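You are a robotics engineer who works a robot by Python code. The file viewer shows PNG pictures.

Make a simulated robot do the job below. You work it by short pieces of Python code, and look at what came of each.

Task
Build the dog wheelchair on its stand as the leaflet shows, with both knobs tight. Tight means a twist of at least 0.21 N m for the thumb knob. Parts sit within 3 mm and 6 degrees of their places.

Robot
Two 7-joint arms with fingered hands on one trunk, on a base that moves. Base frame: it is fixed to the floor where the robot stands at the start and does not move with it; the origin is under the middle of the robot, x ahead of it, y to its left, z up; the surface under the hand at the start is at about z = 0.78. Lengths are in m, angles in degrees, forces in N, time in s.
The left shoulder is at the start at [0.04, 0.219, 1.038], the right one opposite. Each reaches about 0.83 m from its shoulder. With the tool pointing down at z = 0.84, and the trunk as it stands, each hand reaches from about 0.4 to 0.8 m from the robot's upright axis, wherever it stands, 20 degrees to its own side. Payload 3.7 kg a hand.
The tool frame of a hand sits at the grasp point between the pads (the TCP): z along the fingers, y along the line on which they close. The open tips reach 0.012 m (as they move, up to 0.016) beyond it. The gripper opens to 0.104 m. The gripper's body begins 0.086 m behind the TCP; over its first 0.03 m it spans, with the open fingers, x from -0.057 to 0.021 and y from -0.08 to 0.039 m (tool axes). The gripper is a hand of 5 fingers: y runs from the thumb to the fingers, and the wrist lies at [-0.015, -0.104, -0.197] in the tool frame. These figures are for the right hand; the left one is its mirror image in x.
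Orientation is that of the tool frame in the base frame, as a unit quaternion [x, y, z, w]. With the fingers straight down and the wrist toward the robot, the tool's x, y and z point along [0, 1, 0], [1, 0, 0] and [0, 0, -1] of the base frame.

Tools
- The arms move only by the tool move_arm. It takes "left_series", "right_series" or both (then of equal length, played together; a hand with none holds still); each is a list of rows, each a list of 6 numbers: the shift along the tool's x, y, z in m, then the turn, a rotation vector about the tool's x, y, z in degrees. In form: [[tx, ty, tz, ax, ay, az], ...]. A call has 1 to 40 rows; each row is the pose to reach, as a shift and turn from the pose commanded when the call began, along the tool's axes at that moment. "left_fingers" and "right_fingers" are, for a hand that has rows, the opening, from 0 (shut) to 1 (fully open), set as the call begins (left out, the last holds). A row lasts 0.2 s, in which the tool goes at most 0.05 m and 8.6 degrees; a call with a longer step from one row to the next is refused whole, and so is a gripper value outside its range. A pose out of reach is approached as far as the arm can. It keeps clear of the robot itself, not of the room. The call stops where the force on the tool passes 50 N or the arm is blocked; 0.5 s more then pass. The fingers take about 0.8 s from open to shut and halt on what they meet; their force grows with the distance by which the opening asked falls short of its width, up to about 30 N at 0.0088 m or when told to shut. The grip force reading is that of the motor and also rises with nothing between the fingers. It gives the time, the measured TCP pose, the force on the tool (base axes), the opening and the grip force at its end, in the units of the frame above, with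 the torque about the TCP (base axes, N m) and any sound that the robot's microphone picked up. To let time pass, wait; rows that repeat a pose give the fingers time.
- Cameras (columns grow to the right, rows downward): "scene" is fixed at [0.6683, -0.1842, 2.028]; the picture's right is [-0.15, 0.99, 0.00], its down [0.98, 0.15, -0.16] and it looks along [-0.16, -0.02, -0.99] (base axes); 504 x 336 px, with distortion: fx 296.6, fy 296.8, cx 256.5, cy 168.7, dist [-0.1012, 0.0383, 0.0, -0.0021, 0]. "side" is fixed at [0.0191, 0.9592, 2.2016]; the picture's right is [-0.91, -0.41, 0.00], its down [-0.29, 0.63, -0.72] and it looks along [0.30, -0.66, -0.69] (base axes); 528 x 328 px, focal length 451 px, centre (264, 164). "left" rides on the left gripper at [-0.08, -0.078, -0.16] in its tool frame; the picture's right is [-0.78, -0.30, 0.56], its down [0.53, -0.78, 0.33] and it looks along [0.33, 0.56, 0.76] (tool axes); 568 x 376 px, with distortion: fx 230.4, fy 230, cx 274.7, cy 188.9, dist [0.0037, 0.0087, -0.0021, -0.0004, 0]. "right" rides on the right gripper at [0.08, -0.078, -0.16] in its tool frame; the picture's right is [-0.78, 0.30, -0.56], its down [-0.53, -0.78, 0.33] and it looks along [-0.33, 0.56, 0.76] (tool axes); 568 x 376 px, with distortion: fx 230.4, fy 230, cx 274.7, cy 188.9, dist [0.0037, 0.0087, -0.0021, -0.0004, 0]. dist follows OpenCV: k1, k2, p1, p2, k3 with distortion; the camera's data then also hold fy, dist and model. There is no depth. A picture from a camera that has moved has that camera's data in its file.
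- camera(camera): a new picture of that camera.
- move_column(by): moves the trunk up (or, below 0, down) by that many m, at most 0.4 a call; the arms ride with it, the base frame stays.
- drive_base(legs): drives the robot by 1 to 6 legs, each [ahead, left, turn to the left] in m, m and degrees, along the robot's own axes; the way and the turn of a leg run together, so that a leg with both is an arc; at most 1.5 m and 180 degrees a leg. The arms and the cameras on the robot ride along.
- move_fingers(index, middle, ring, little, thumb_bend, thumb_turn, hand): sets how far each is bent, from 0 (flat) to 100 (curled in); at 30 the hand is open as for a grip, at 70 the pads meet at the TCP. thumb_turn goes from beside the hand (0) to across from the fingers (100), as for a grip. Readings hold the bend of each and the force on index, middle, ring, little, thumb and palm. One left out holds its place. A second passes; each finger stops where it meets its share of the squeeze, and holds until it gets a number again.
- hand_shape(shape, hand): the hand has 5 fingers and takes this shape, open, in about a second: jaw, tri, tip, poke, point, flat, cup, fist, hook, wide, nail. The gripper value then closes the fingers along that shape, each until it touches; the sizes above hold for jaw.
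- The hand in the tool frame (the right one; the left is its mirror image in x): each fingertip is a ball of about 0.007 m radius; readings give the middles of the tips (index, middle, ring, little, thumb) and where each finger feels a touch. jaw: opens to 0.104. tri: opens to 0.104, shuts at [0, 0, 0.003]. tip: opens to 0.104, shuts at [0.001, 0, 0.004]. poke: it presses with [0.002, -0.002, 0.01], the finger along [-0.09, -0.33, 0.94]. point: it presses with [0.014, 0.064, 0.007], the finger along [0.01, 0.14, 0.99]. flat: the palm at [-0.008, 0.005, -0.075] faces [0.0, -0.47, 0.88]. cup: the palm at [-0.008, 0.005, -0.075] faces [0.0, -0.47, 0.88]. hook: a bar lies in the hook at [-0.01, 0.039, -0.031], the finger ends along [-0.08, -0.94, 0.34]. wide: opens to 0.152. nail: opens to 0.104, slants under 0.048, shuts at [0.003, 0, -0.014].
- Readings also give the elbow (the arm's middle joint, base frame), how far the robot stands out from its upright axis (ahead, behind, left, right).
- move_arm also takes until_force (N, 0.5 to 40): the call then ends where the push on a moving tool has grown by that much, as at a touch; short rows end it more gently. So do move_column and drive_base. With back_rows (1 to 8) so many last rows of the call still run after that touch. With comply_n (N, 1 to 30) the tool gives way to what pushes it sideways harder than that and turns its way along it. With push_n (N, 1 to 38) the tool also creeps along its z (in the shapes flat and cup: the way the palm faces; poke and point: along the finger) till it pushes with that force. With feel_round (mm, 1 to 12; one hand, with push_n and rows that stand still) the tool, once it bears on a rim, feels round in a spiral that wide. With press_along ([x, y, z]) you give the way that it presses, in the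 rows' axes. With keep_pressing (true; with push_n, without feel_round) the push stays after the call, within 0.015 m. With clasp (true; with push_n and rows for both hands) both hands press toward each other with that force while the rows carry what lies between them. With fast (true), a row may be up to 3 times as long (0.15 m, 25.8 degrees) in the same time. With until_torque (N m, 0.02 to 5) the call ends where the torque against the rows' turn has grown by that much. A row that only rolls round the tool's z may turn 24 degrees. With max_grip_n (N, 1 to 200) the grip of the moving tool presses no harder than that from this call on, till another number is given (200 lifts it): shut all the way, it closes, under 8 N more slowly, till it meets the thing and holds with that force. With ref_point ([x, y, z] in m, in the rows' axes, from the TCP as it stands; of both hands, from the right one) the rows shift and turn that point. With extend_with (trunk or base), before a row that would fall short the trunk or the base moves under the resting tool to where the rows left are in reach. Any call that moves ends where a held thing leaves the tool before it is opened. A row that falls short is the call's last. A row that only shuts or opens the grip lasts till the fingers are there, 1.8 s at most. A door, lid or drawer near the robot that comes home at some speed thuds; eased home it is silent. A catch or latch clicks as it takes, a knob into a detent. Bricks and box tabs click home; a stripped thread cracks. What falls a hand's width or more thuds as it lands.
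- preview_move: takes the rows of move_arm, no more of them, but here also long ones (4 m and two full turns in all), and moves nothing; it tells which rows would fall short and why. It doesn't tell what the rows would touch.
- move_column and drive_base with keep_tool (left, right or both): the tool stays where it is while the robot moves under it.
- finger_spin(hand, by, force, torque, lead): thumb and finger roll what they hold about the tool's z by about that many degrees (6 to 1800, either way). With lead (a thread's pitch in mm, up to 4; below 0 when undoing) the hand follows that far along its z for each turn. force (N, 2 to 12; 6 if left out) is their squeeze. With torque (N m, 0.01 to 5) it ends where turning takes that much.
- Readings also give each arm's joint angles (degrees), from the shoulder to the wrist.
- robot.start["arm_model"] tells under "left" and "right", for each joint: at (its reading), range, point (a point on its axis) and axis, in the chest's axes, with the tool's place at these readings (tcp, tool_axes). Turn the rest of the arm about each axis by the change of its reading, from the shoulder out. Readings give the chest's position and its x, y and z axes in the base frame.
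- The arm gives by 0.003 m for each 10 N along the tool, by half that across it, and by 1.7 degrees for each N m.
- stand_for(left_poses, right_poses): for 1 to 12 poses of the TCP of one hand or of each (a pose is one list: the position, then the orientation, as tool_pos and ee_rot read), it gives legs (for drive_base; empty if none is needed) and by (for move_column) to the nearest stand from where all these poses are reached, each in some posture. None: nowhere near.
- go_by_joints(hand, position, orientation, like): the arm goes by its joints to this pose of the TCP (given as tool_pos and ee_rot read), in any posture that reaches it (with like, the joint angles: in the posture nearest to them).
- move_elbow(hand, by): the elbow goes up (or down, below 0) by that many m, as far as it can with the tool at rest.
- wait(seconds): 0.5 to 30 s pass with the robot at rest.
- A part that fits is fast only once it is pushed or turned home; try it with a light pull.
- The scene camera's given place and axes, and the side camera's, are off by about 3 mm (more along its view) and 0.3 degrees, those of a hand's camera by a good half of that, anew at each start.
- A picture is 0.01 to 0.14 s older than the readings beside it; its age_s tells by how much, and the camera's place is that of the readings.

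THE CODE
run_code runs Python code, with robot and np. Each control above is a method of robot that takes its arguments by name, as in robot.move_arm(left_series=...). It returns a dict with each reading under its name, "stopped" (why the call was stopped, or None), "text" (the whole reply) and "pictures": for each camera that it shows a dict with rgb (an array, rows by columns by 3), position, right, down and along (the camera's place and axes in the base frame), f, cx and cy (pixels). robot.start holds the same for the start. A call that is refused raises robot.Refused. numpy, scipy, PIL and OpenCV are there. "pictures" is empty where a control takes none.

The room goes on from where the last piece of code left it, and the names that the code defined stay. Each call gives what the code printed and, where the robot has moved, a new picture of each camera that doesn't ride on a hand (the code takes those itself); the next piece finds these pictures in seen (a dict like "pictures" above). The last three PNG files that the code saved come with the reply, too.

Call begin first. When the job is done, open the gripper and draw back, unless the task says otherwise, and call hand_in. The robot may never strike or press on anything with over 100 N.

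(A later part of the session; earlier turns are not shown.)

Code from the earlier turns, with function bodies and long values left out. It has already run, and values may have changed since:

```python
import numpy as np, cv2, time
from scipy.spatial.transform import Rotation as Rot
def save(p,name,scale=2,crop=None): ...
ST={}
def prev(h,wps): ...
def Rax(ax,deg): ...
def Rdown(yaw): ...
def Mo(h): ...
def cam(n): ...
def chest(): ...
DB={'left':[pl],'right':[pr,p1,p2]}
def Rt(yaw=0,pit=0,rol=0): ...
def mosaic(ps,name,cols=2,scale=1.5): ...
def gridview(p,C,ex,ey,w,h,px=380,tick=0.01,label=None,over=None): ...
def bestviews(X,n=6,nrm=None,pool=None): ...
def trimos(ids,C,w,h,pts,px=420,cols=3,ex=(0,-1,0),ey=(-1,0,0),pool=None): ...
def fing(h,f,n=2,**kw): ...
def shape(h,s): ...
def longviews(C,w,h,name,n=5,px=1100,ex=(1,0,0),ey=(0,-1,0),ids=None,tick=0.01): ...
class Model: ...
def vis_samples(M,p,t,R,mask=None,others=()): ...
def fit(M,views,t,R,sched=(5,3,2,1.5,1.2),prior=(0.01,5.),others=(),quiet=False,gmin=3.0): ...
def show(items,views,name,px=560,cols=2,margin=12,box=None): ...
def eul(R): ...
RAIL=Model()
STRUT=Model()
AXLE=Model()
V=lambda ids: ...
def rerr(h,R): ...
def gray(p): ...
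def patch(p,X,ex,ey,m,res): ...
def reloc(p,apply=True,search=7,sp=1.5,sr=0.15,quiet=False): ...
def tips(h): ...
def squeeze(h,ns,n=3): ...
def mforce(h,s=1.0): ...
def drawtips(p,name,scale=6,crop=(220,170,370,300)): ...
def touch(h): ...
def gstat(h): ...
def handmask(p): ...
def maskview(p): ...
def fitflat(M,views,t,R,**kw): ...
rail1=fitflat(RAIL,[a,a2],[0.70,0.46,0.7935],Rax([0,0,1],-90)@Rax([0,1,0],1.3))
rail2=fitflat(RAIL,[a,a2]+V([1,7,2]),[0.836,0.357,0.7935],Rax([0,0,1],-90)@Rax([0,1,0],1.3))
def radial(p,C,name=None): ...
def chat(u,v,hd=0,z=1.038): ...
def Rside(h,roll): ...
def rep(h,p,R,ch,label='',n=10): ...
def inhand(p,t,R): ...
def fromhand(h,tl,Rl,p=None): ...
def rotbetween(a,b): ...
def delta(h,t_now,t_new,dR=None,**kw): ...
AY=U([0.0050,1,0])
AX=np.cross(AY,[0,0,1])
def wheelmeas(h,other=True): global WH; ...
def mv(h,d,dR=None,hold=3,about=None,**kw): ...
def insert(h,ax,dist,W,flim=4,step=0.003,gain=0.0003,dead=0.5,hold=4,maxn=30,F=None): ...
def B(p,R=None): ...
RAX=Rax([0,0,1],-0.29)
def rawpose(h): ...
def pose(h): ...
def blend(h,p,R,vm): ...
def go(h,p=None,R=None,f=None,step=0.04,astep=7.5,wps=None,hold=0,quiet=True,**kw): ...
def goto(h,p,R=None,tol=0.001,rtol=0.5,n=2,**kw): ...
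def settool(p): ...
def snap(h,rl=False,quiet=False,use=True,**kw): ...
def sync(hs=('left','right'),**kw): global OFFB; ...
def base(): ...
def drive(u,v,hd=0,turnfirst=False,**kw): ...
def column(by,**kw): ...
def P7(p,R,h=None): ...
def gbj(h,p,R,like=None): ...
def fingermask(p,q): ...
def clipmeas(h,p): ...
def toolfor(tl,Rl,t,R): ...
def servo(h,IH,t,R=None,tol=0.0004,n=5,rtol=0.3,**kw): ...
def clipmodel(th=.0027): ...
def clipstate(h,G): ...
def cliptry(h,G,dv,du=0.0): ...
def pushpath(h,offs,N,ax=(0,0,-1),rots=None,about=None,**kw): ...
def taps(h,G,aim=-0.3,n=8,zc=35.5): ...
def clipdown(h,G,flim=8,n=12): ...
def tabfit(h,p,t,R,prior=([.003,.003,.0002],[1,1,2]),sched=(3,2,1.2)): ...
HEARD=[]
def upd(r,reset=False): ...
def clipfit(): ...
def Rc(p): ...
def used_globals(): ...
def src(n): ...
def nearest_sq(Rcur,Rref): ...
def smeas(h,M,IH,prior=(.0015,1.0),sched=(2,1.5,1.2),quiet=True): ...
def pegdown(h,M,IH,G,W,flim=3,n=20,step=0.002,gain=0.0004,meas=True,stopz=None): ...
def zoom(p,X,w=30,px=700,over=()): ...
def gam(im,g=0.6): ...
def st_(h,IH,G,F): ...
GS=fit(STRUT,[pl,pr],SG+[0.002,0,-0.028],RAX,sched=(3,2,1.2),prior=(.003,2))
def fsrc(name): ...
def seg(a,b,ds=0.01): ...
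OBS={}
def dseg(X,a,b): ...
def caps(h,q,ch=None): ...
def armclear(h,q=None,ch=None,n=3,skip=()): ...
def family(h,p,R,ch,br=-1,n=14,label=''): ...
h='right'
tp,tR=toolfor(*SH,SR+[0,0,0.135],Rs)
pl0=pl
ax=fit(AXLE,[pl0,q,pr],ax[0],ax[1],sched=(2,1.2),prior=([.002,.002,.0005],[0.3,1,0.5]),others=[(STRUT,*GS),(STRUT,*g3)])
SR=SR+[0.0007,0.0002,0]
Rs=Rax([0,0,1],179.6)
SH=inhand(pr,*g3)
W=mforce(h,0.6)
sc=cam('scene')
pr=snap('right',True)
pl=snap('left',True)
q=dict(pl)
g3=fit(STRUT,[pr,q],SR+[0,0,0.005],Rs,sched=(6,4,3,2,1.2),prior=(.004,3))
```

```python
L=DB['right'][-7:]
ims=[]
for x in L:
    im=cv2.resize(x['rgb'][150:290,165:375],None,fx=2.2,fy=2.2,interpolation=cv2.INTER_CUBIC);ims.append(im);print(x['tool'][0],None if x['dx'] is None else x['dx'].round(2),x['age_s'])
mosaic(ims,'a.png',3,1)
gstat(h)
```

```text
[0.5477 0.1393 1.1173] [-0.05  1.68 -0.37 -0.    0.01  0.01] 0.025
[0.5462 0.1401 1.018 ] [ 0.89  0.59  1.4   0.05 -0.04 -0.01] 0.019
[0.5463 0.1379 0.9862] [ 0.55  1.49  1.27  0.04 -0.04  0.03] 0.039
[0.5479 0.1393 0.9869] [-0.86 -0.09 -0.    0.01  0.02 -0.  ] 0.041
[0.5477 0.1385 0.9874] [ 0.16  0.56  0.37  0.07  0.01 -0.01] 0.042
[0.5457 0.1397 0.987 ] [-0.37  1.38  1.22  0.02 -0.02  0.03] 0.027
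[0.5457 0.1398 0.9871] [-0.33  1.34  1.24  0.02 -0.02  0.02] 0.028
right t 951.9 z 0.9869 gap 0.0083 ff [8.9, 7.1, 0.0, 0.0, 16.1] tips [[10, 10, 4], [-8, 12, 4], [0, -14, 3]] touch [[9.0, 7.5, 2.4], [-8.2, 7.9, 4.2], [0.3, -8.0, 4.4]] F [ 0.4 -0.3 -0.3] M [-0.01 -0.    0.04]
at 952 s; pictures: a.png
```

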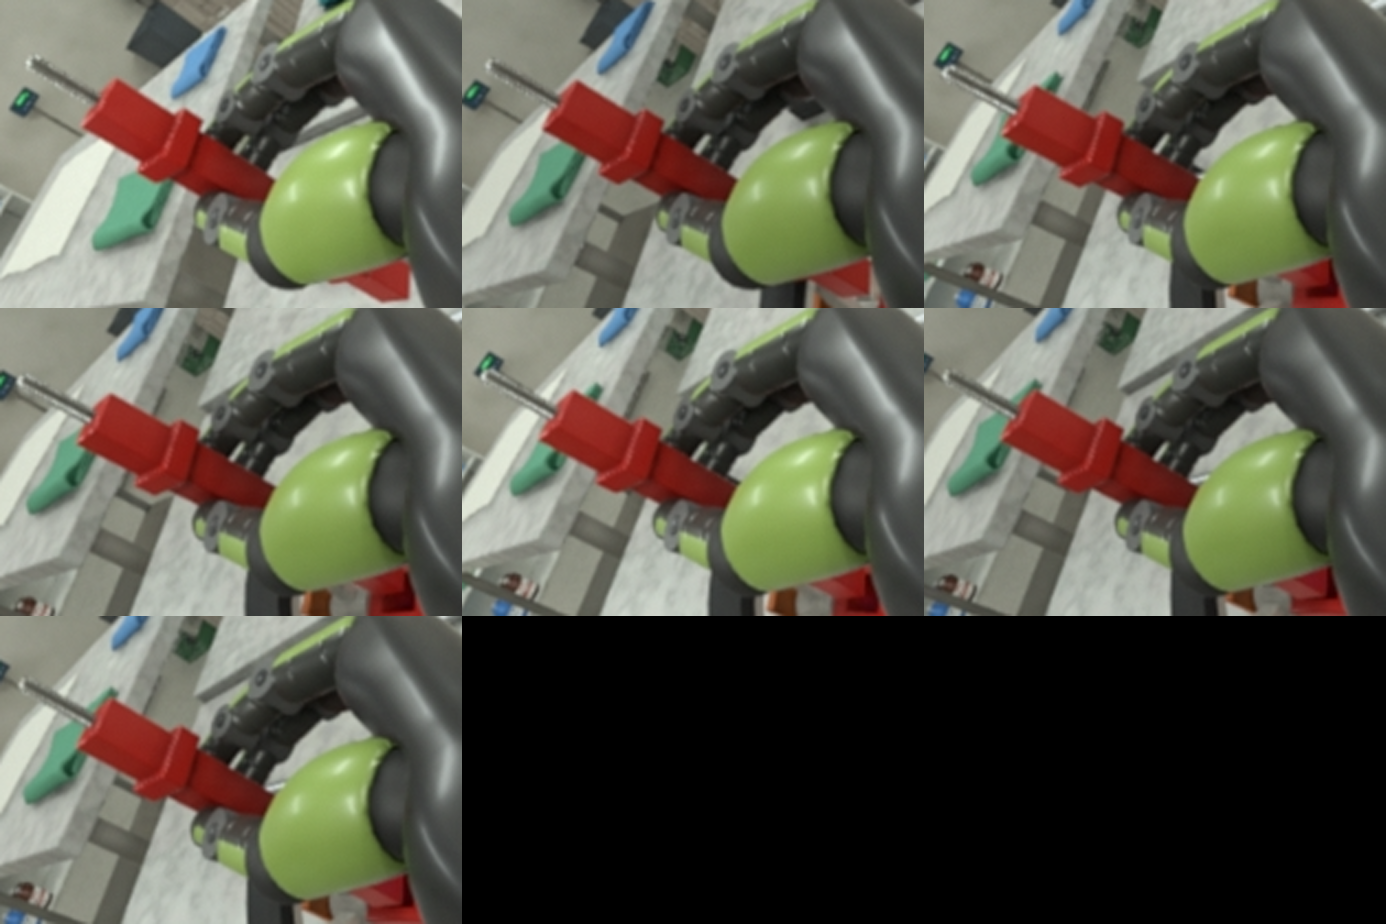

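```python
SH=inhand(pr,*g3);n0=len(HEARD)
mv(h,[0.0009,-0.0004,-0.001],hold=3)
g3,pr,q=smeas(h,STRUT,SH,prior=(.002,2),sched=(4,3,2,1.2));SH=inhand(pr,*g3);print(((g3[0]-SR)*1e3).round(1),eul(g3[1]))
d,F=pegdown(h,STRUT,SH,SR,W,flim=2.5,n=7)
g3,pr,q=smeas(h,STRUT,SH,prior=(.002,2),sched=(4,3,2,1.2));print(((g3[0]-SR)*1e3).round(1),eul(g3[1]))
show([(STRUT,*g3)],[pr,q],'a.png',px=700,margin=15)
```

```text
[-3.5 -0.1  4.6] [179.05  -1.92  -0.21]
   [-3.5  0.   3. ] [-0.2  0.  -0.7] [9.0, 7.1, 0.0, 0.0, 15.9]
   [-3.5 -0.7  0.7] [ 0.3  0.3 -0.5] [9.0, 7.0, 0.0, 0.0, 16.0]
   [-3.6 -0.3 -1.1] [-0.1 -0.1 -0.2] [8.9, 7.1, 0.0, 0.0, 15.9]
   [-3.7 -0.7 -1.7] [0.3 0.1 2.4] [8.8, 7.1, 0.1, 0.0, 15.4]
   [-3.  -0.3 -2. ] [1.2 0.3 5.2] [7.9, 8.1, 0.0, 0.0, 15.2]
[-3.9 -0.4 -1.5] [178.92  -2.36  -0.19]
at 958 s; pictures: scene, side, a.png
```

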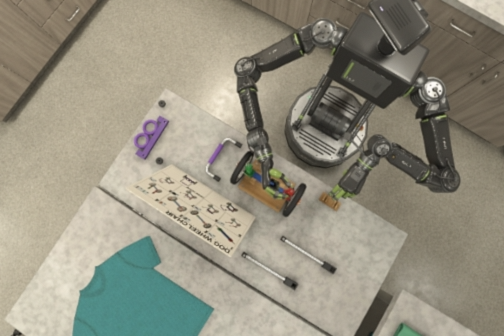

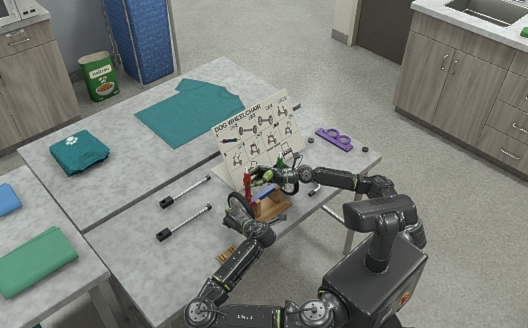

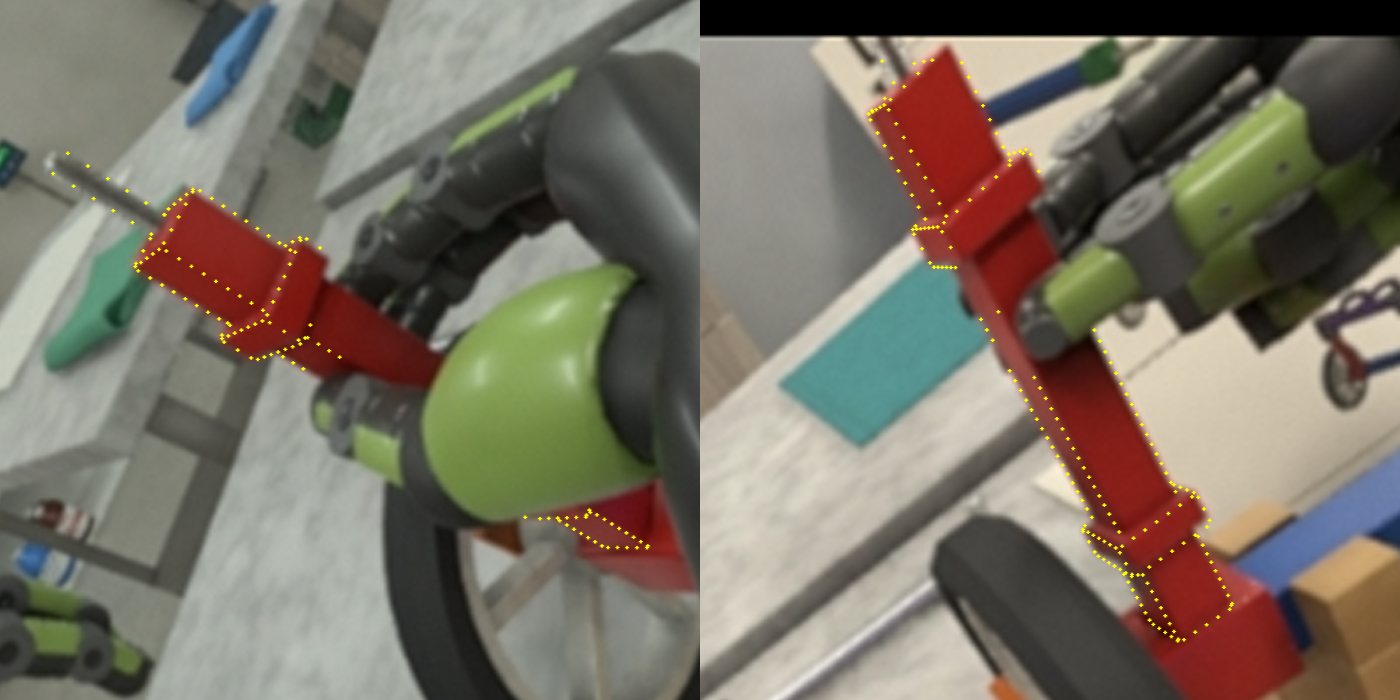

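```python
def lm(M,IH,hh=None):
    g,p,q=smeas(hh or h,M,IH,prior=(.002,2),sched=(4,3,2,1.2));return g,p,q
mv(h,[0,0,0.005],hold=2)
g3,pr,q=lm(STRUT,SH);SH=inhand(pr,*g3);print(((g3[0]-SR)*1e3).round(1),eul(g3[1]))
for i in range(8):
    e=SR+[0,0,0.0008]-g3[0]
    if np.linalg.norm(e[:2])<0.0007 and abs(e[2])<0.0012: break
    mv(h,e*[0.8,0.8,1],hold=2)
    g3,pr,q=lm(STRUT,SH);SH=inhand(pr,*g3);print(((g3[0]-SR)*1e3).round(1),eul(g3[1]),np.round(SH[0]*1e3,1))
for i in range(4):
    F=mv(h,[0,0,-0.002],hold=4)-W
    g3,pr,q=lm(STRUT,SH);print('dn',((g3[0]-SR)*1e3).round(1),eul(g3[1]),F.round(1))
    if F[2]>2: break
show([(STRUT,*g3)],[pr,q],'a.png',px=700,margin=15)
```

```text
[-6.8 -1.4 -0.5] [179.15  -3.77   0.64]
[-2.  -1.4  0.3] [177.9   -4.38   1.66] [-100.4   -2.6    5.8]
[-0.5 -0.1  0.8] [178.64  -4.47   1.59] [-100.5   -2.7    5.9]
dn [ 1.6 -0.3 -2.7] [179.41  -2.91   1.13] [ 0.1  0.2 -0.5]
dn [ 0.6 -0.5 -3.5] [178.46  -3.91   1.61] [-0.2  0.1 -0.1]
dn [ 0.9  0.2 -6.4] [177.56  -3.26   0.94] [0.4 0.1 2.1]
at 964 s; pictures: scene, side, a.png
```

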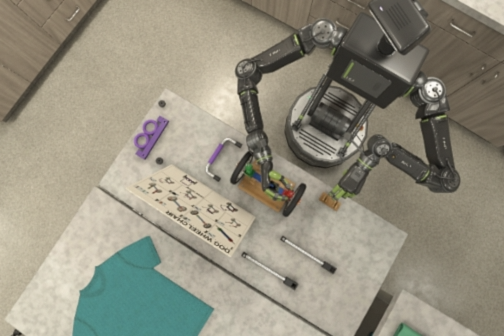

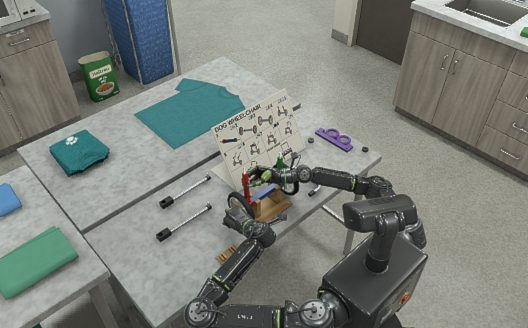

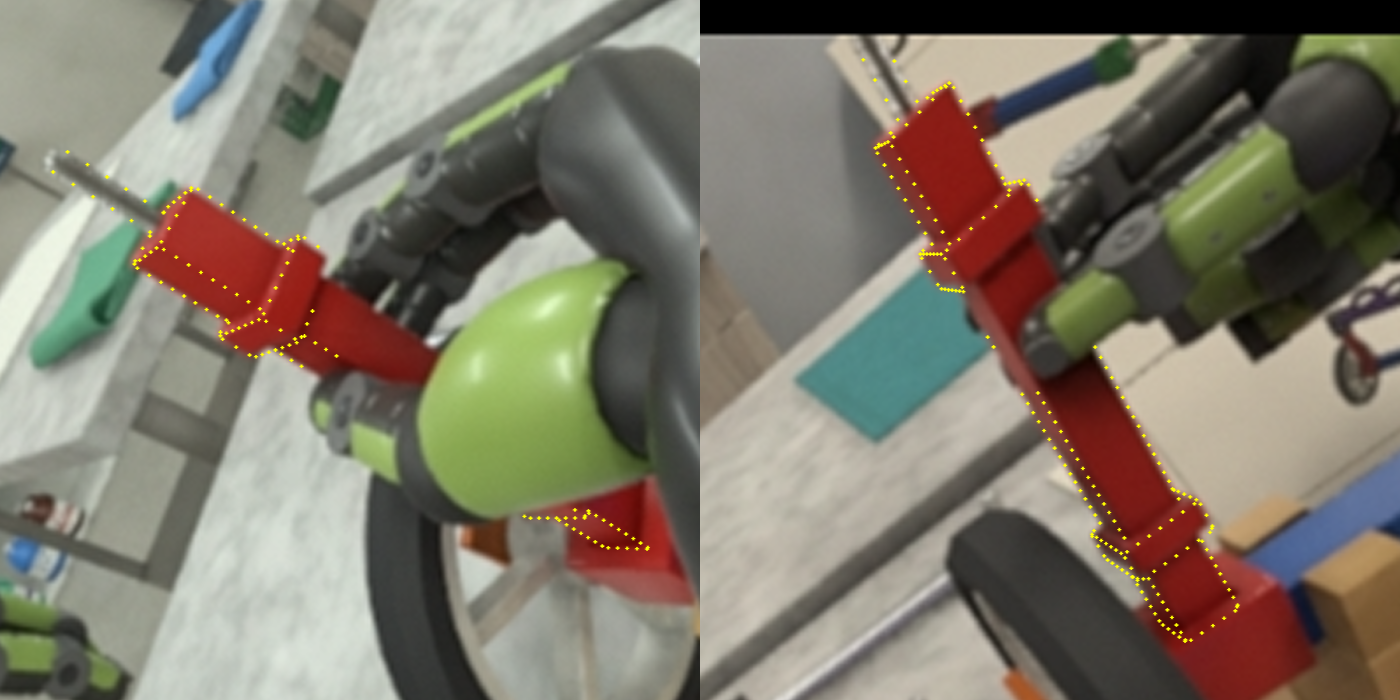

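```python
dR=Rot.from_rotvec(0.8*Rot.from_matrix(Rs@g3[1].T).as_rotvec()).as_matrix()
F=mv(h,[0,0,0.0005],dR,hold=4,about=g3[0],astep=1)-W
g3,pr,q=lm(STRUT,SH);SH=inhand(pr,*g3);print(((g3[0]-SR)*1e3).round(1),eul(g3[1]),F.round(1))
for i in range(14):
    Rn=g3[1];tilt=Rn[:2,2]   # lean of the top
    c=np.r_[np.clip(-tilt*0.1*0.4,-0.001,0.001),0]+np.clip(np.where(np.abs(F)>0.5,F,0)*[1,1,0]*0.0004,-0.0008,0.0008)
    F=mv(h,c+[0,0,-0.002],hold=4)-W
    g3,pr,q=lm(STRUT,SH);SH=inhand(pr,*g3);print('dn',((g3[0]-SR)*1e3).round(1),eul(g3[1]),F.round(1))
    if F[2]>3.5: break
show([(STRUT,*g3)],[pr,q],'a.png',px=700,margin=15)
```

```text
[ 1.1  0.2 -6.6] [178.19  -0.91   0.65] [-0.2  0.  -0.5]
dn [ 1.   0.3 -6.7] [177.66  -0.21   0.23] [-0.1 -0.2  1.7]
dn [ 0.8  0.3 -9.5] [177.85  -0.34  -0.08] [-0.3 -0.2  1.5]
dn [ 0.9  0.3 -9.6] [177.44  -0.22  -0.01] [-0.1 -0.1  1.7]
dn [  2.7  -0.3 -12.1] [177.68   0.49   0.66] [-0.   0.   1.9]
dn [  3.2  -0.4 -13.7] [178.02   0.54   0.31] [-0.4  0.4  2.1]
dn [  3.1  -0.5 -16.1] [178.06   0.76   0.38] [-0.2 -0.1  2. ]
dn [  3.8  -0.6 -16.9] [178.05   0.54  -0.36] [-0.3  0.5  3.5]
at 974 s; pictures: scene, side, a.png
```

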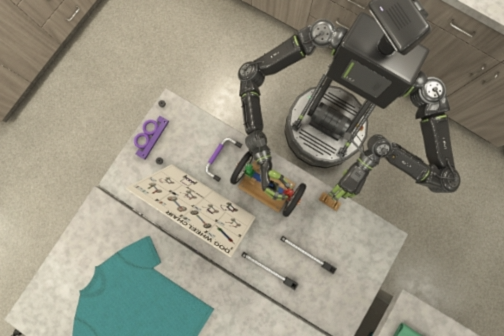

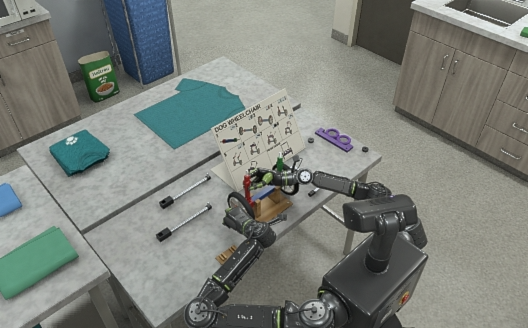

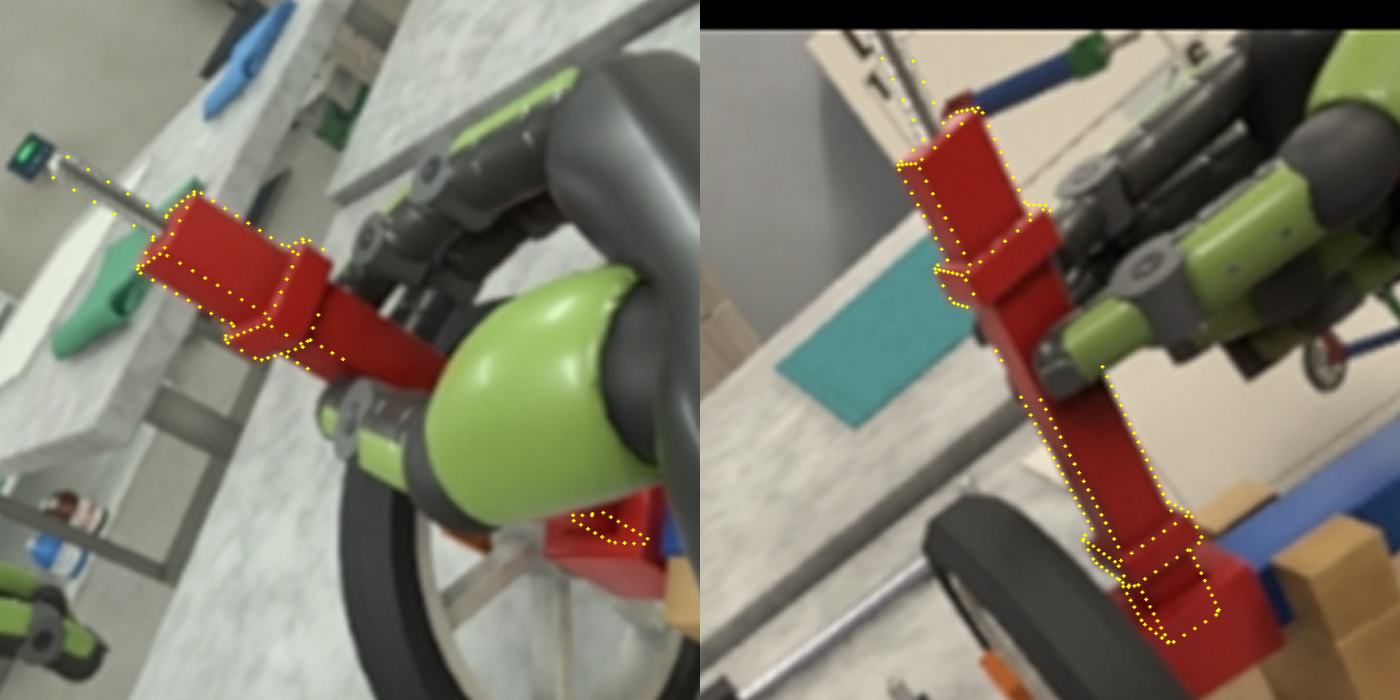

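```python
F=mv(h,[0,0,0],Rax([0,0,1],1.2),hold=4,about=g3[0],astep=1)-W;print(F.round(1),Mo(h))
d,F=pegdown(h,STRUT,SH,SR,W,flim=8,n=12,step=0.002,gain=0.0004)
print(HEARD[n0:])
g3,pr,q=lm(STRUT,SH);print('dn',((g3[0]-SR)*1e3).round(1),eul(g3[1]),F.round(1))
show([(STRUT,*g3)],[pr,q],'a.png',px=700,margin=15)
```

```text
[-0.3  0.4  3.1] [ 0.0431 -0.0254 -0.1   ]
   [  3.7  -0.2 -18.2] [-0.5  0.5  4.5] [7.5, 7.8, 0.1, 0.1, 16.0]
   [  3.4   0.1 -20.8] [-0.8  0.5  4.3] [7.5, 7.5, 0.0, 0.0, 15.7]
   [  3.   -0.1 -23.1] [-0.8  0.6  4.5] [7.5, 7.6, 0.0, 0.1, 15.6]
   [  2.7   0.5 -25.1] [-0.6  0.2  3.7] [7.4, 7.9, 0.0, 0.0, 15.7]
   [  3.4   0.4 -26.8] [-1.3  0.5  4.6] [7.2, 7.4, 0.1, 0.0, 16.0]
   **  heard : snap
   [  2.5   0.2 -28.5] [0.  0.4 4. ] [7.6, 8.1, 0.1, 0.0, 15.5]
   [  3.    0.6 -28.8] [-0.3  1.5  6.9] [7.5, 7.9, 0.0, 0.0, 15.6]
   [  3.    0.7 -28.8] [0.2 0.5 8.9] [7.7, 7.8, 0.1, 0.1, 15.2]
[(981.7, 'snap')]
dn [  1.5   0.1 -28.6] [178.79   0.41  -0.17] [0.2 0.5 8.9]
at 984 s; pictures: scene, side, a.png
```

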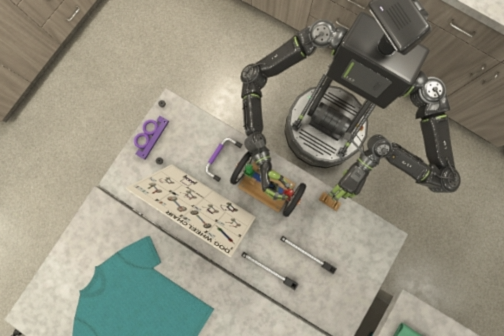

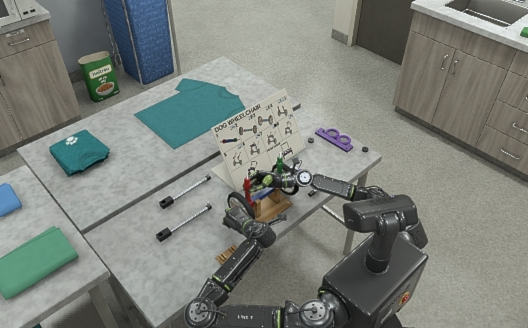

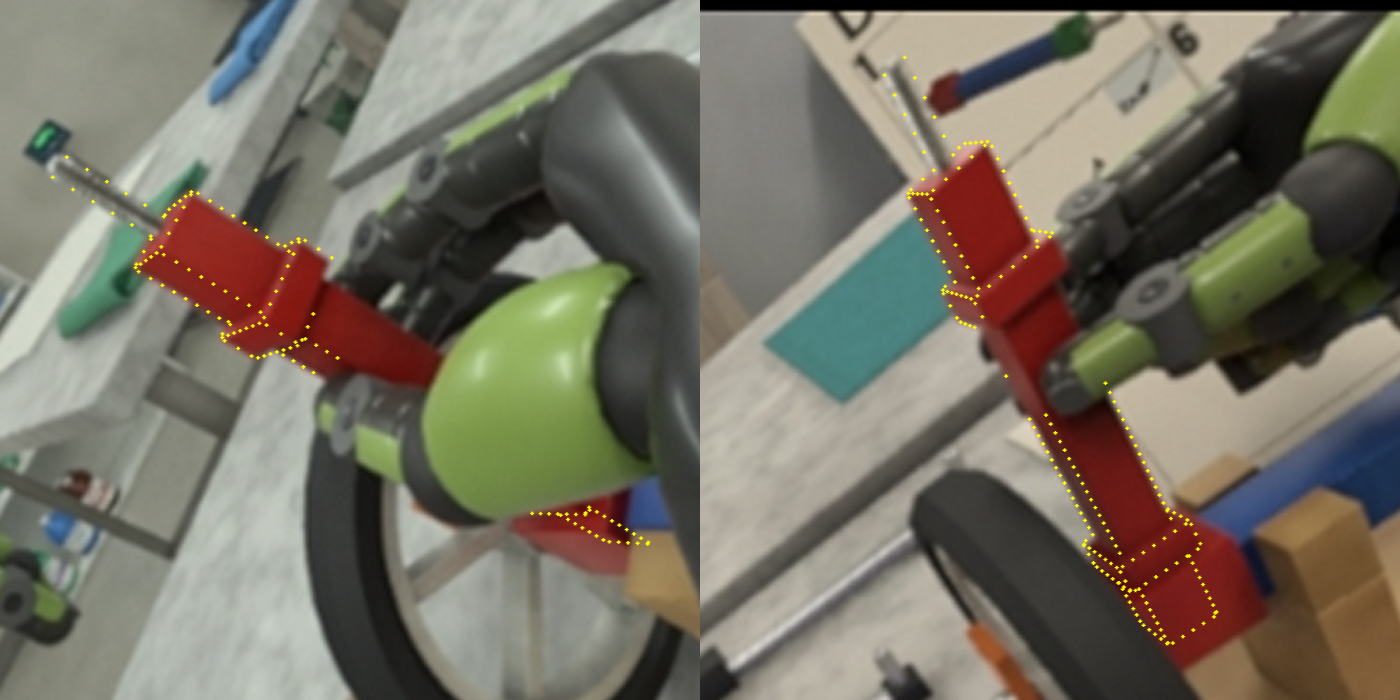

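```python
for i in range(8):
    F=mv(h,[0,0,0.0015],hold=3)-W;print(F.round(1))
    if F[2]<1.2: break
fing(h,0.42,4);gstat(h)
p0,R0=pose(h)
go(h,wps=[(p0+[0,-0.004,0.01],R0),(p0+[0,-0.006,0.17],R0)],step=0.012,hold=1,until_force=3)
go(h,[0.45,0.06,1.14],Rt(0,10,40),step=0.025,hold=1)
pl=snap('left',True);pr=snap('right',True)
RS=fit(STRUT,[pl,pr],SR+[0,0,-0.028],RAX,sched=(3,2,1.2),prior=(.003,2));print(eul(RS[1]),HEARD[n0:])
show([(STRUT,*RS)],[pl,pr],'a.png',px=700,margin=15);mosaic([pl,pr],'b.png',2,1.25)
```

```text
[-0.4  0.3  7.7]
[0.7 0.1 6.7]
[ 0.3 -0.1  4.8]
[0.4 0.4 2.9]
[ 0.7 -0.3  1. ]
right t 990.2 z 0.958 gap 0.043 ff [0.0, 0.0, 0.0, 0.0, 0.1] tips [[9, 29, 3], [-8, 29, 5], [0, -30, 3]] touch None F [0.2 0.2 0.3] M [-0.02  0.01  0.  ] 
reloc left n 62 med 0.1 dx [-0.75  0.85 -0.23 -0.01  0.02 -0.  ]
reloc right n 99 med 0.09 dx [-0.08  0.53  0.93 -0.01 -0.02  0.08]
fit n 381 med 0.32 inl 0.65 t [0.5482 0.1438 0.8544] d [ 1.47  0.04 -0.34  0.23 -0.15 -0.72] sd [0.36 0.13 0.11 0.06 0.17 0.33]
[-1.01 -0.15  0.23] [(981.7, 'snap')]
at 999 s; pictures: scene, side, a.png, b.png
```

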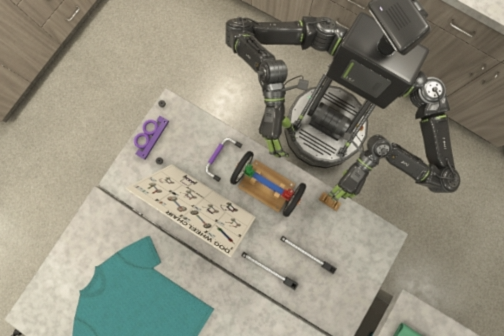

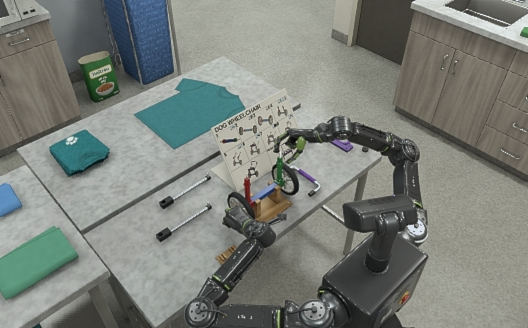

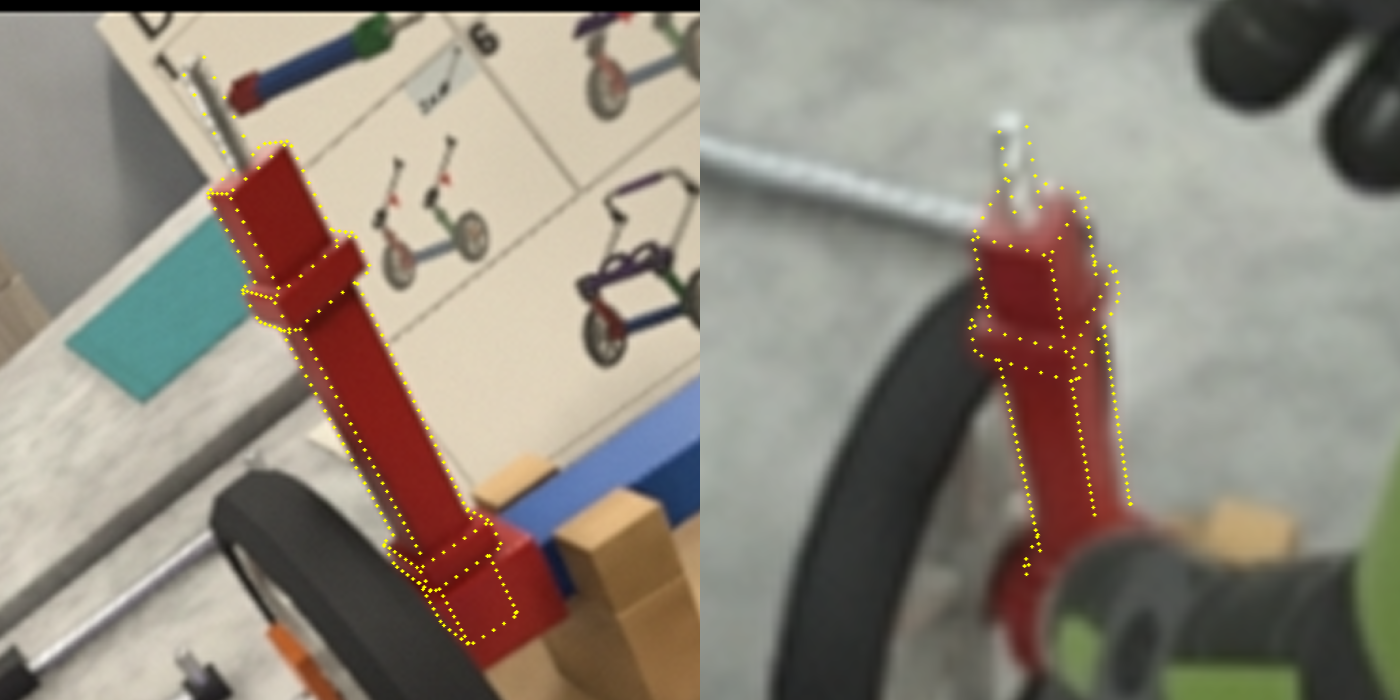

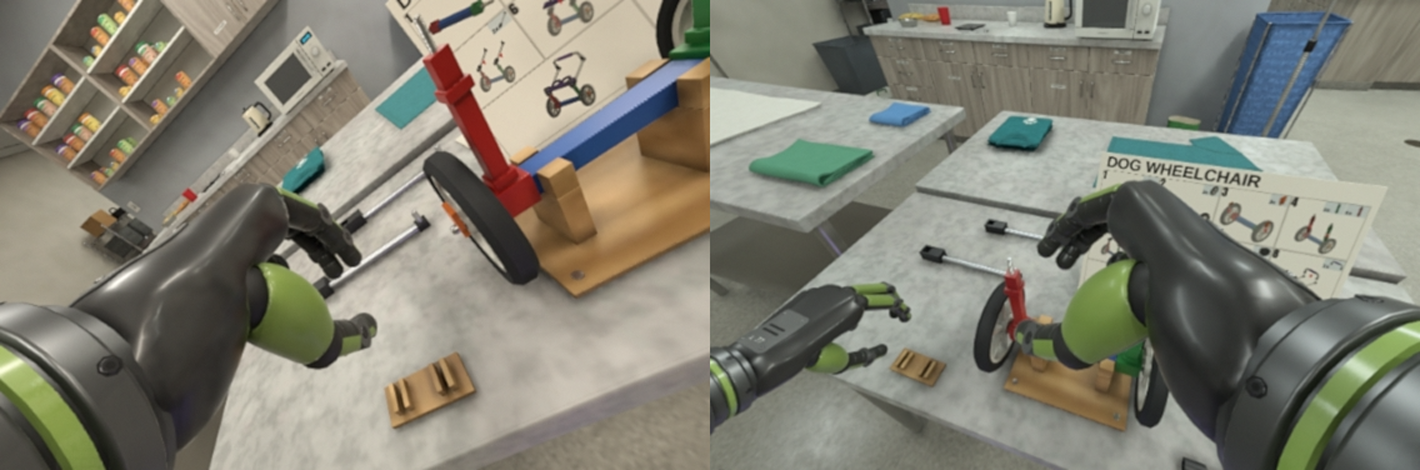

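```python
OBS['red']=(seg([0.547,0.144,0.86],[0.547,0.144,1.035]),0.013)
print(rail1[0],eul(rail1[1]),rail2[0],eul(rail2[1]))
for b in [(0.08,0.62,10,1.08),(0.08,0.62,20,1.08),(0.10,0.62,32,1.1)]:
    family('right',[0.7018,0.433,0.796],Rdown(-1),chat(*b),label=('r1',b),n=10)
    family('right',[0.8346,0.33,0.796],Rdown(0),chat(*b),label=('r2',b),n=10)
for b in [(0.03,0.0,0,1.1),(0.03,-0.05,15,1.1),(0.05,0.1,0,1.15)]:
    family('right',[0.573,-0.027,1.0],Rdown(90),chat(*b),label=('put',b),n=10)
```

```text
[0.7022 0.4592 0.7935] [-91.1    1.48  -0.08] [0.8346 0.3557 0.7931] [-90.2    1.36   0.04]
('r1', (0.08, 0.62, 10, 1.08)) right
     (np.float64(0.83), 23, [35, 1, 12, 93, -5, -90, -3], (21, 'upper', 'table'))
     (np.float64(0.88), 2, [45, -21, 39, 93, -27, -83, -28], (56, 'upper', 'table'))
     (np.float64(0.96), 42, [55, 48, -56, 93, 40, -72, 50], (64, 'upper', 'wheelL'))
('r2', (0.08, 0.62, 10, 1.08)) right
     (np.float64(0.96), 36, [61, 19, 4, 38, 11, -65, -8], (98, 'fore', 'axle'))
     (np.float64(0.97), 30, [66, 8, 42, 38, -21, -63, -23], (120, 'hand', 'table'))
     (np.float64(1.01), 36, [73, 36, -65, 38, 63, -52, 12], (77, 'fore', 'wheelL'))
('r1', (0.08, 0.62, 20, 1.08)) right
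     (np.float64(0.82), 21, [26, 17, 13, 102, 6, -94, 7], (2, 'upper', 'table'))
     (np.float64(0.9), 2, [52, -21, 58, 102, -32, -82, -41], (73, 'upper', 'table'))
     (np.float64(1.0), 42, [50, 66, -55, 102, 44, -69, 58], (62, 'fore', 'wheelL'))
('r2', (0.08, 0.62, 20, 1.08)) right
     (np.float64(0.91), 41, [51, 22, 27, 55, 1, -74, -16], (76, 'upper', 'table'))
     (np.float64(0.96), 52, [52, 48, -30, 55, 45, -62, 12], (53, 'fore', 'wheelL'))
     (np.float64(1.0), 53, [62, 55, -56, 55, 60, -54, 20], (54, 'fore', 'wheelL'))
('r1', (0.1, 0.62, 32, 1.1)) right
     (np.float64(0.81), 19, [12, 16, 33, 114, 7, -96, 3], (-5, 'upper', 'table'))
     (np.float64(0.94), 6, [58, -17, 79, 114, -31, -82, -57], (120, 'hand', 'table'))
     (np.float64(1.09), 30, [45, 90, -66, 114, 43, -56, 76], (67, 'upper', 'red'))
('r2', (0.1, 0.62, 32, 1.1)) right
     (np.float64(0.88), 34, [31, 31, 38, 73, 11, -80, -14], (44, 'upper', 'table'))
     (np.float64(0.97), 53, [15, 63, -1, 73, 49, -61, 20], (33, 'upper', 'wheelL'))
     (np.float64(1.06), 66, [47, 81, -60, 73, 68, -43, 33], (40, 'fore', 'red'))
('put', (0.03, 0.0, 0, 1.1)) right
     (np.float64(1.01), 2, [70, -1, -16, 65, 57, -113, -48], (71, 'hand', 'green'))
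     (np.float64(1.06), 22, [81, 15, -50, 65, 91, -92, -42], (71, 'hand', 'green'))
     (np.float64(1.07), 24, [82, 16, -53, 65, 94, -91, -42], (71, 'hand', 'green'))
('put', (0.03, -0.05, 15, 1.1)) right
     (np.float64(0.98), 2, [64, 13, -15, 81, 63, -113, -35], (71, 'hand', 'green'))
     (np.float64(1.06), 27, [79, 33, -52, 81, 94, -87, -29], (71, 'hand', 'green'))
     (np.float64(1.09), 34, [85, 36, -63, 81, 101, -81, -30], (71, 'hand', 'green'))
('put', (0.05, 0.1, 0, 1.15)) right
     (np.float64(1.02), 2, [60, 15, -18, 77, 70, -113, -51], (71, 'hand', 'green'))
     (np.float64(1.08), 24, [73, 32, -51, 77, 97, -91, -48], (71, 'hand', 'green'))
     (np.float64(1.13), 35, [85, 37, -72, 77, 111, -79, -51], (71, 'hand', 'green'))
at 999 s; pictures: none, as the robot has not moved
```

```python
def tuck(z=1.08):
    for hh,s in(('left',1),('right',-1)):
        p0,R0=pose(hh);w=[]
        if p0[2]<z-0.03: w.append((np.r_[p0[:2],z],R0))
        w.append(B([0.42,0.33 if s>0 else -0.24,z+chest()[0][2]-1.04],Rt(0 if s>0 else 0,0,-10*s)))
        go(hh,wps=w,step=0.03)
tuck()
column(1.10-chest()[0][2])
drive(-0.04,0.62,15);drive(0.08,0.62,15)
fing('right',0.42,3,max_grip_n=4)
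h='right'
def railtcp(rl,d=0.024):
    c=rl[0]+rl[1]@[d,0,0];yw=eul(rl[1])[0]+90;return np.array([c[0],c[1],0.7965]),Rdown(yw)
tp,tR=railtcp(rail1)
wps=[(tp+[-0.04,0,0.22],tR),(tp+[0,0,0.08],tR)]
x=prev(h,wps+[(tp,tR)])
for w_ in wps:
    go(h,*w_,step=0.03,hold=1);print(pose(h)[0],ST['right_joint angles'],armclear(h))
pr,=sync(('right',))
r1=fitflat(RAIL,[pr],*rail1);print(eul(r1[1]))
show([(RAIL,*r1)],[pr],'a.png',px=700,margin=15)
```

```text
chest z 1.0944 
base [-0.0411  0.6335 15.5   ] 
base [ 0.0706  0.6198 15.6   ] 
every row is in reach
right fingertips at the last pose, as now bent (base frame): [[0.846, 0.129, 0.793], [0.838, 0.112, 0.793], [0.798, 0.113, 0.852], [0.794, 0.103, 0.859], [0.788, 0.144, 0.794]]
[0.6628 0.4338 1.0137] [101.8, 63.9, -83.0, 105.2, 68.7, -85.4, 56.5] [(117, 'upper', 'red'), (124, 'fore', 'red'), (173, 'upper', 'wheelL')]
[0.7017 0.4371 0.8777] [86.1, 61.7, -89.0, 99.8, 55.3, -68.1, 62.1] [(91, 'upper', 'red'), (91, 'fore', 'red'), (129, 'fore', 'wheelL')]
reloc right n 17 med 0.18 dx [ 0.32  1.03  1.35  0.03 -0.02 -0.06]
OFFB [0.5 0.2 0.2]
fit n 201 med 0.3 inl 0.68 t [0.7019 0.4579 0.7933] d [-0.24 -1.32 -0.15  0.11  0.03  0.19] sd [0.09 0.11 0.19 0.08 0.18 0.05]
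[-90.91   1.59  -0.11]
at 1016 s; pictures: scene, side, a.png
```

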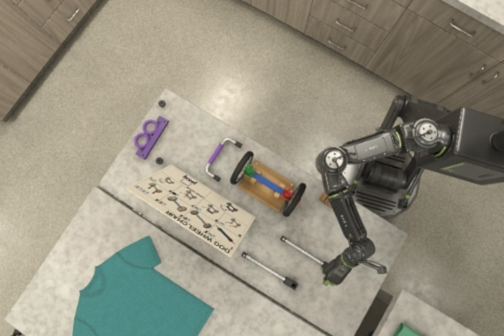

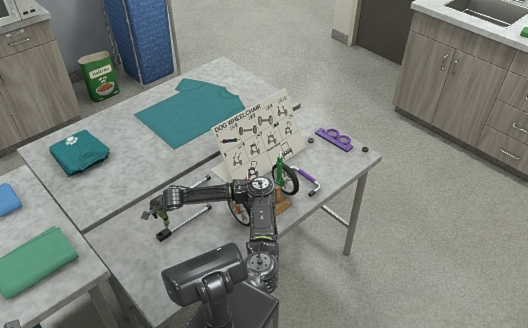

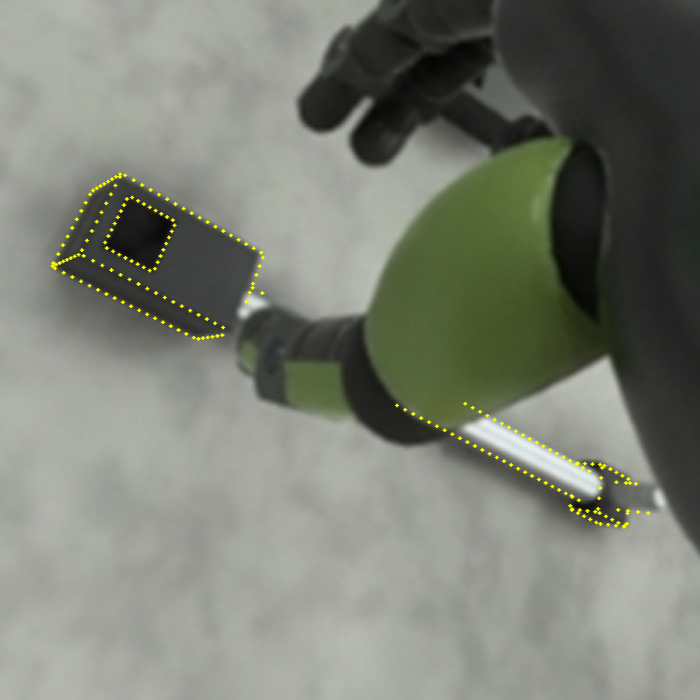

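```python
def railpick(r1):
    tp,tR=railtcp(r1)
    goto(h,tp+[0,0,0.025],tR,step=0.012)
    a=snap(h,True,quiet=True);r2=fit(RAIL,[a],*r1,sched=(3,2,1.2),prior=([.002,.002,.0003],[.2,.2,1]))
    d=railtcp(r2)[0]-a['tool'][0];print(d*1e3)
    F=mv(h,d,hold=3,until_force=3);print(F,pose(h)[0],armclear(h))
    squeeze(h,[4],6);squeeze(h,[10,20],3)
    a=snap(h,True,quiet=True);r2=fit(RAIL,[a],*r2,sched=(4,3,2,1.2),prior=([.002,.002,.001],[1,1,1]));RH=inhand(a,*r2);print(RH[0]*1e3,eul(r2[1]))
    mv(h,[0,0,0.012],hold=1,step=0.003);gstat(h)
    F=mv(h,[0,0,0.03],hold=4,step=0.006);gstat(h);print(F)
    b_=snap(h,True,quiet=True)
    t_,R_=fromhand(h,*RH,p=b_)
    g=fit(RAIL,[b_],t_,R_@Rax([0,1,0],2),sched=(6,4,3,2,1.2),prior=(.0015,3));print(eul(g[1]));RH=inhand(b_,*g);print(RH[0]*1e3)
    show([(RAIL,*g)],[b_],'a.png',px=800,margin=15)
    return RH
RH=railpick(r1)
```

```text
right at [0.7013 0.4334 0.8219] err [-0.2 -0.5  0.4] [-0.1 -0.  -0.1] F [-0.1  0.5 -0.2] gap 0.0428 q [79, 61, -90, 98, 50, -62, 65]
fit n 139 med 0.31 inl 0.73 t [0.7019 0.4576 0.793 ] d [-0.02 -0.22 -0.27 -0.08 -0.06 -0.37] sd [0.14 0.12 0.28 0.18 0.18 0.1 ]
[  0.8968  -0.2008 -25.3742]
[0.25   0.0499 0.05  ] [0.7017 0.4333 0.7963] [(85, 'fore', 'red'), (86, 'upper', 'red'), (98, 'fore', 'wheelL')]
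right t 1022.0 z 0.7963 gap 0.0228 ff [2.5, 2.5, 0.0, 0.0, 5.1] tips [[10, 20, 4], [-9, 19, 5], [0, -21, 3]] touch [[8.8, 14.5, 3.6], [-7.9, 14.0, 4.0], [0.2, -14.2, 3.2]] F [-0.4  0.2  0.7] M [ 0.02  0.04 -0.07] 
right t 1022.7 z 0.7963 gap 0.0215 ff [5.1, 4.8, 0.0, 0.0, 9.6] tips [[9, 18, 5], [-9, 19, 5], [0, -21, 3]] touch [[9.5, 14.6, 3.8], [-9.8, 14.5, 4.5], [-0.9, -13.5, 2.9]] F [ 0.2 -0.5  0.3] M [-0.02 -0.01  0.02] 
right t 1023.4 z 0.7963 gap 0.0201 ff [10.0, 10.0, 0.1, 0.0, 20.0] tips [[9, 18, 5], [-8, 18, 4], [0, -18, 3]] touch [[9.1, 15.1, 4.5], [-8.4, 13.9, 4.1], [0.0, -14.1, 2.8]] F [ 0.3 -0.4 -0.1] M [-0.01 -0.04 -0.03] 
fit n 90 med 0.2 inl 0.81 t [0.7021 0.4575 0.7924] d [ 0.19 -0.1  -0.64 -1.36 -0.18  1.26] sd [0.3  0.19 0.66 0.36 0.37 0.19]
[24.1056  0.3557  4.3859] [-90.02   0.15   0.15]
right t 1024.6 z 0.8084 gap 0.0203 ff [10.0, 9.6, 0.1, 0.0, 19.6] tips [[9, 18, 5], [-8, 19, 4], [0, -18, 3]] touch [[8.9, 13.8, 4.0], [-7.1, 13.7, 4.0], [-0.1, -13.2, 2.8]] F [ 0.1  0.5 -0.2] M [ 0.04 -0.    0.02] 
right t 1026.5 z 0.8388 gap 0.0203 ff [10.5, 9.5, 0.1, 0.0, 19.8] tips [[9, 18, 5], [-8, 18, 4], [1, -19, 3]] touch [[8.9, 14.4, 3.6], [-8.2, 13.8, 4.1], [1.2, -14.2, 2.7]] F [ 0.1 -1.  -1.2] M [ 0.02 -0.    0.04] 
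[-0.2899  0.1501 -0.7   ]
fit n 90 med 0.17 inl 0.71 t [0.7031 0.4581 0.834 ] d [ 0.91  0.17 -0.48 -1.25  0.24 -1.32] sd [0.35 0.21 0.76 0.35 0.45 0.18]
[-91.32   0.85  -0.1 ]
[24.2895  1.2588  4.8656]
at 1027 s; pictures: scene, side, a.png
```

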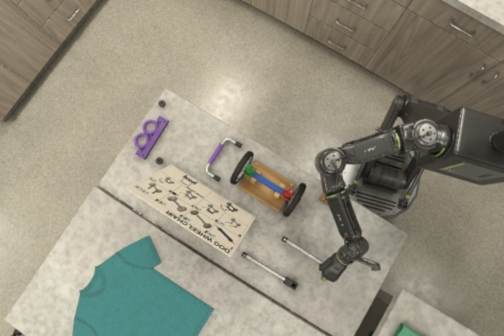

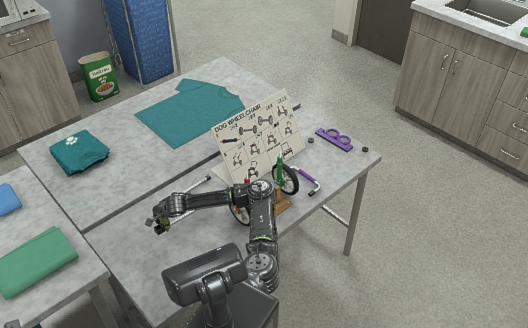

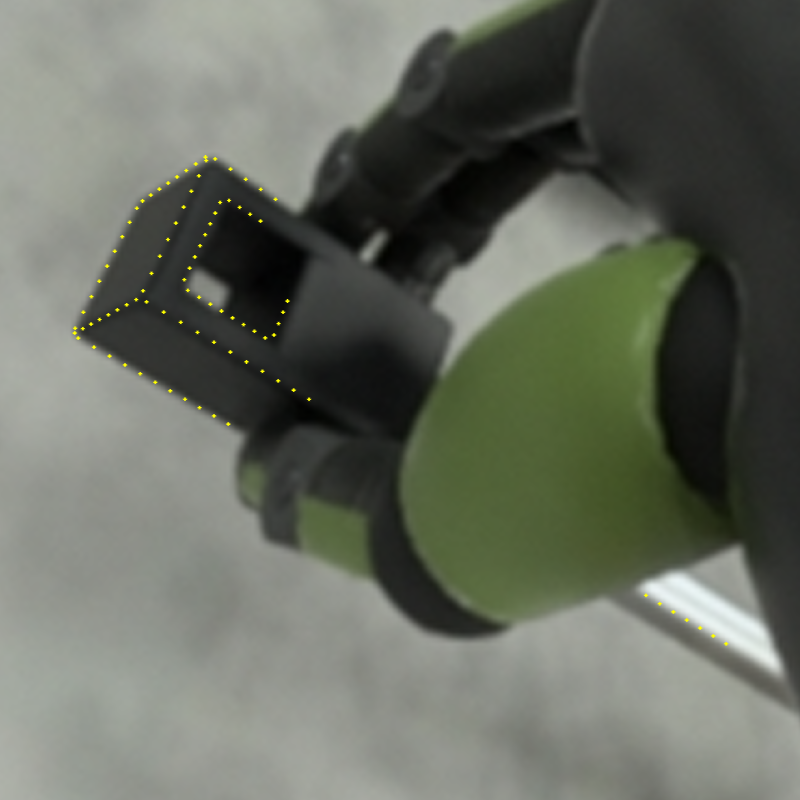

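```python
def railcarry(vb):
    p0,R0=pose(h)
    wps=[(np.r_[p0[:2],1.0],R0),([0.66,0.50,1.12],Rdown(30)),B([0.54,-0.05,1.14],Rdown(88))]
    x=prev(h,wps)
    for w_ in wps:
        go(h,*w_,step=0.018,astep=4);print(pose(h)[0],ST['right_joint angles'],armclear(h,n=1))
    gstat(h)
    drive(-0.03,0.60,15);drive(0.01,vb,0,turnfirst=True);gstat(h)
    print(pose(h)[0],pose('left')[0],armclear(h),armclear('left'))
railcarry(0.0)
pl,pr=sync();mosaic([pl,pr],'a.png',2,1.25)
```

```text
every row is in reach
right fingertips at the last pose, as now bent (base frame): [[0.826, 0.446, 1.138], [0.843, 0.444, 1.138], [0.856, 0.419, 1.208], [0.868, 0.416, 1.212], [0.828, 0.409, 1.139]]
[0.7037 0.4322 1.0002] [101.5, 60.3, -86.0, 95.8, 67.9, -80.4, 52.1] [(108, 'upper', 'red')]
[0.6599 0.4991 1.1209] [109.7, 53.5, -75.5, 89.7, 87.5, -86.1, 23.0] [(134, 'upper', 'red')]
[0.6038 0.7155 1.1403] [105.9, 16.6, -66.2, 52.8, 112.9, -94.7, -40.8] [(259, 'upper', 'red')]
right t 1035.9 z 1.1403 gap 0.0207 ff [9.7, 10.2, 0.0, 0.0, 19.9] tips [[9, 18, 4], [-10, 18, 5], [1, -19, 3]] touch [[8.3, 13.9, 3.8], [-10.0, 14.4, 3.8], [-0.3, -13.7, 2.9]] F [ 0.4 -0.3 -0.2] M [0.01 0.06 0.  ] 
base [-0.0268  0.5928 15.7   ] 
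base [0.0206 0.0005 0.7   ] 
right t 1042.1 z 1.1396 gap 0.0207 ff [10.2, 9.6, 0.0, 0.1, 19.9] tips [[9, 18, 4], [-10, 19, 4], [1, -19, 3]] touch [[9.0, 14.5, 4.6], [-10.8, 13.7, 3.3], [0.2, -13.0, 2.6]] F [ 0.1  0.2 -0.4] M [-0.03  0.06  0.  ] 
[ 0.5559 -0.0338  1.1396] [0.4327 0.3404 1.137 ] [(202, 'hand', 'green'), (213, 'wrist', 'green'), (238, 'fore', 'green')] [(322, 'hand', 'red'), (326, 'cam', 'red'), (336, 'wrist', 'red')]
reloc left n 141 med 0.12 dx [-1.5   0.16 -0.38 -0.05  0.04  0.08]
reloc right n 79 med 0.1 dx [1.29 0.22 0.18 0.01 0.01 0.01]
OFFB [0.4 0.3 0.2]
at 1042 s; pictures: scene, side, a.png
```

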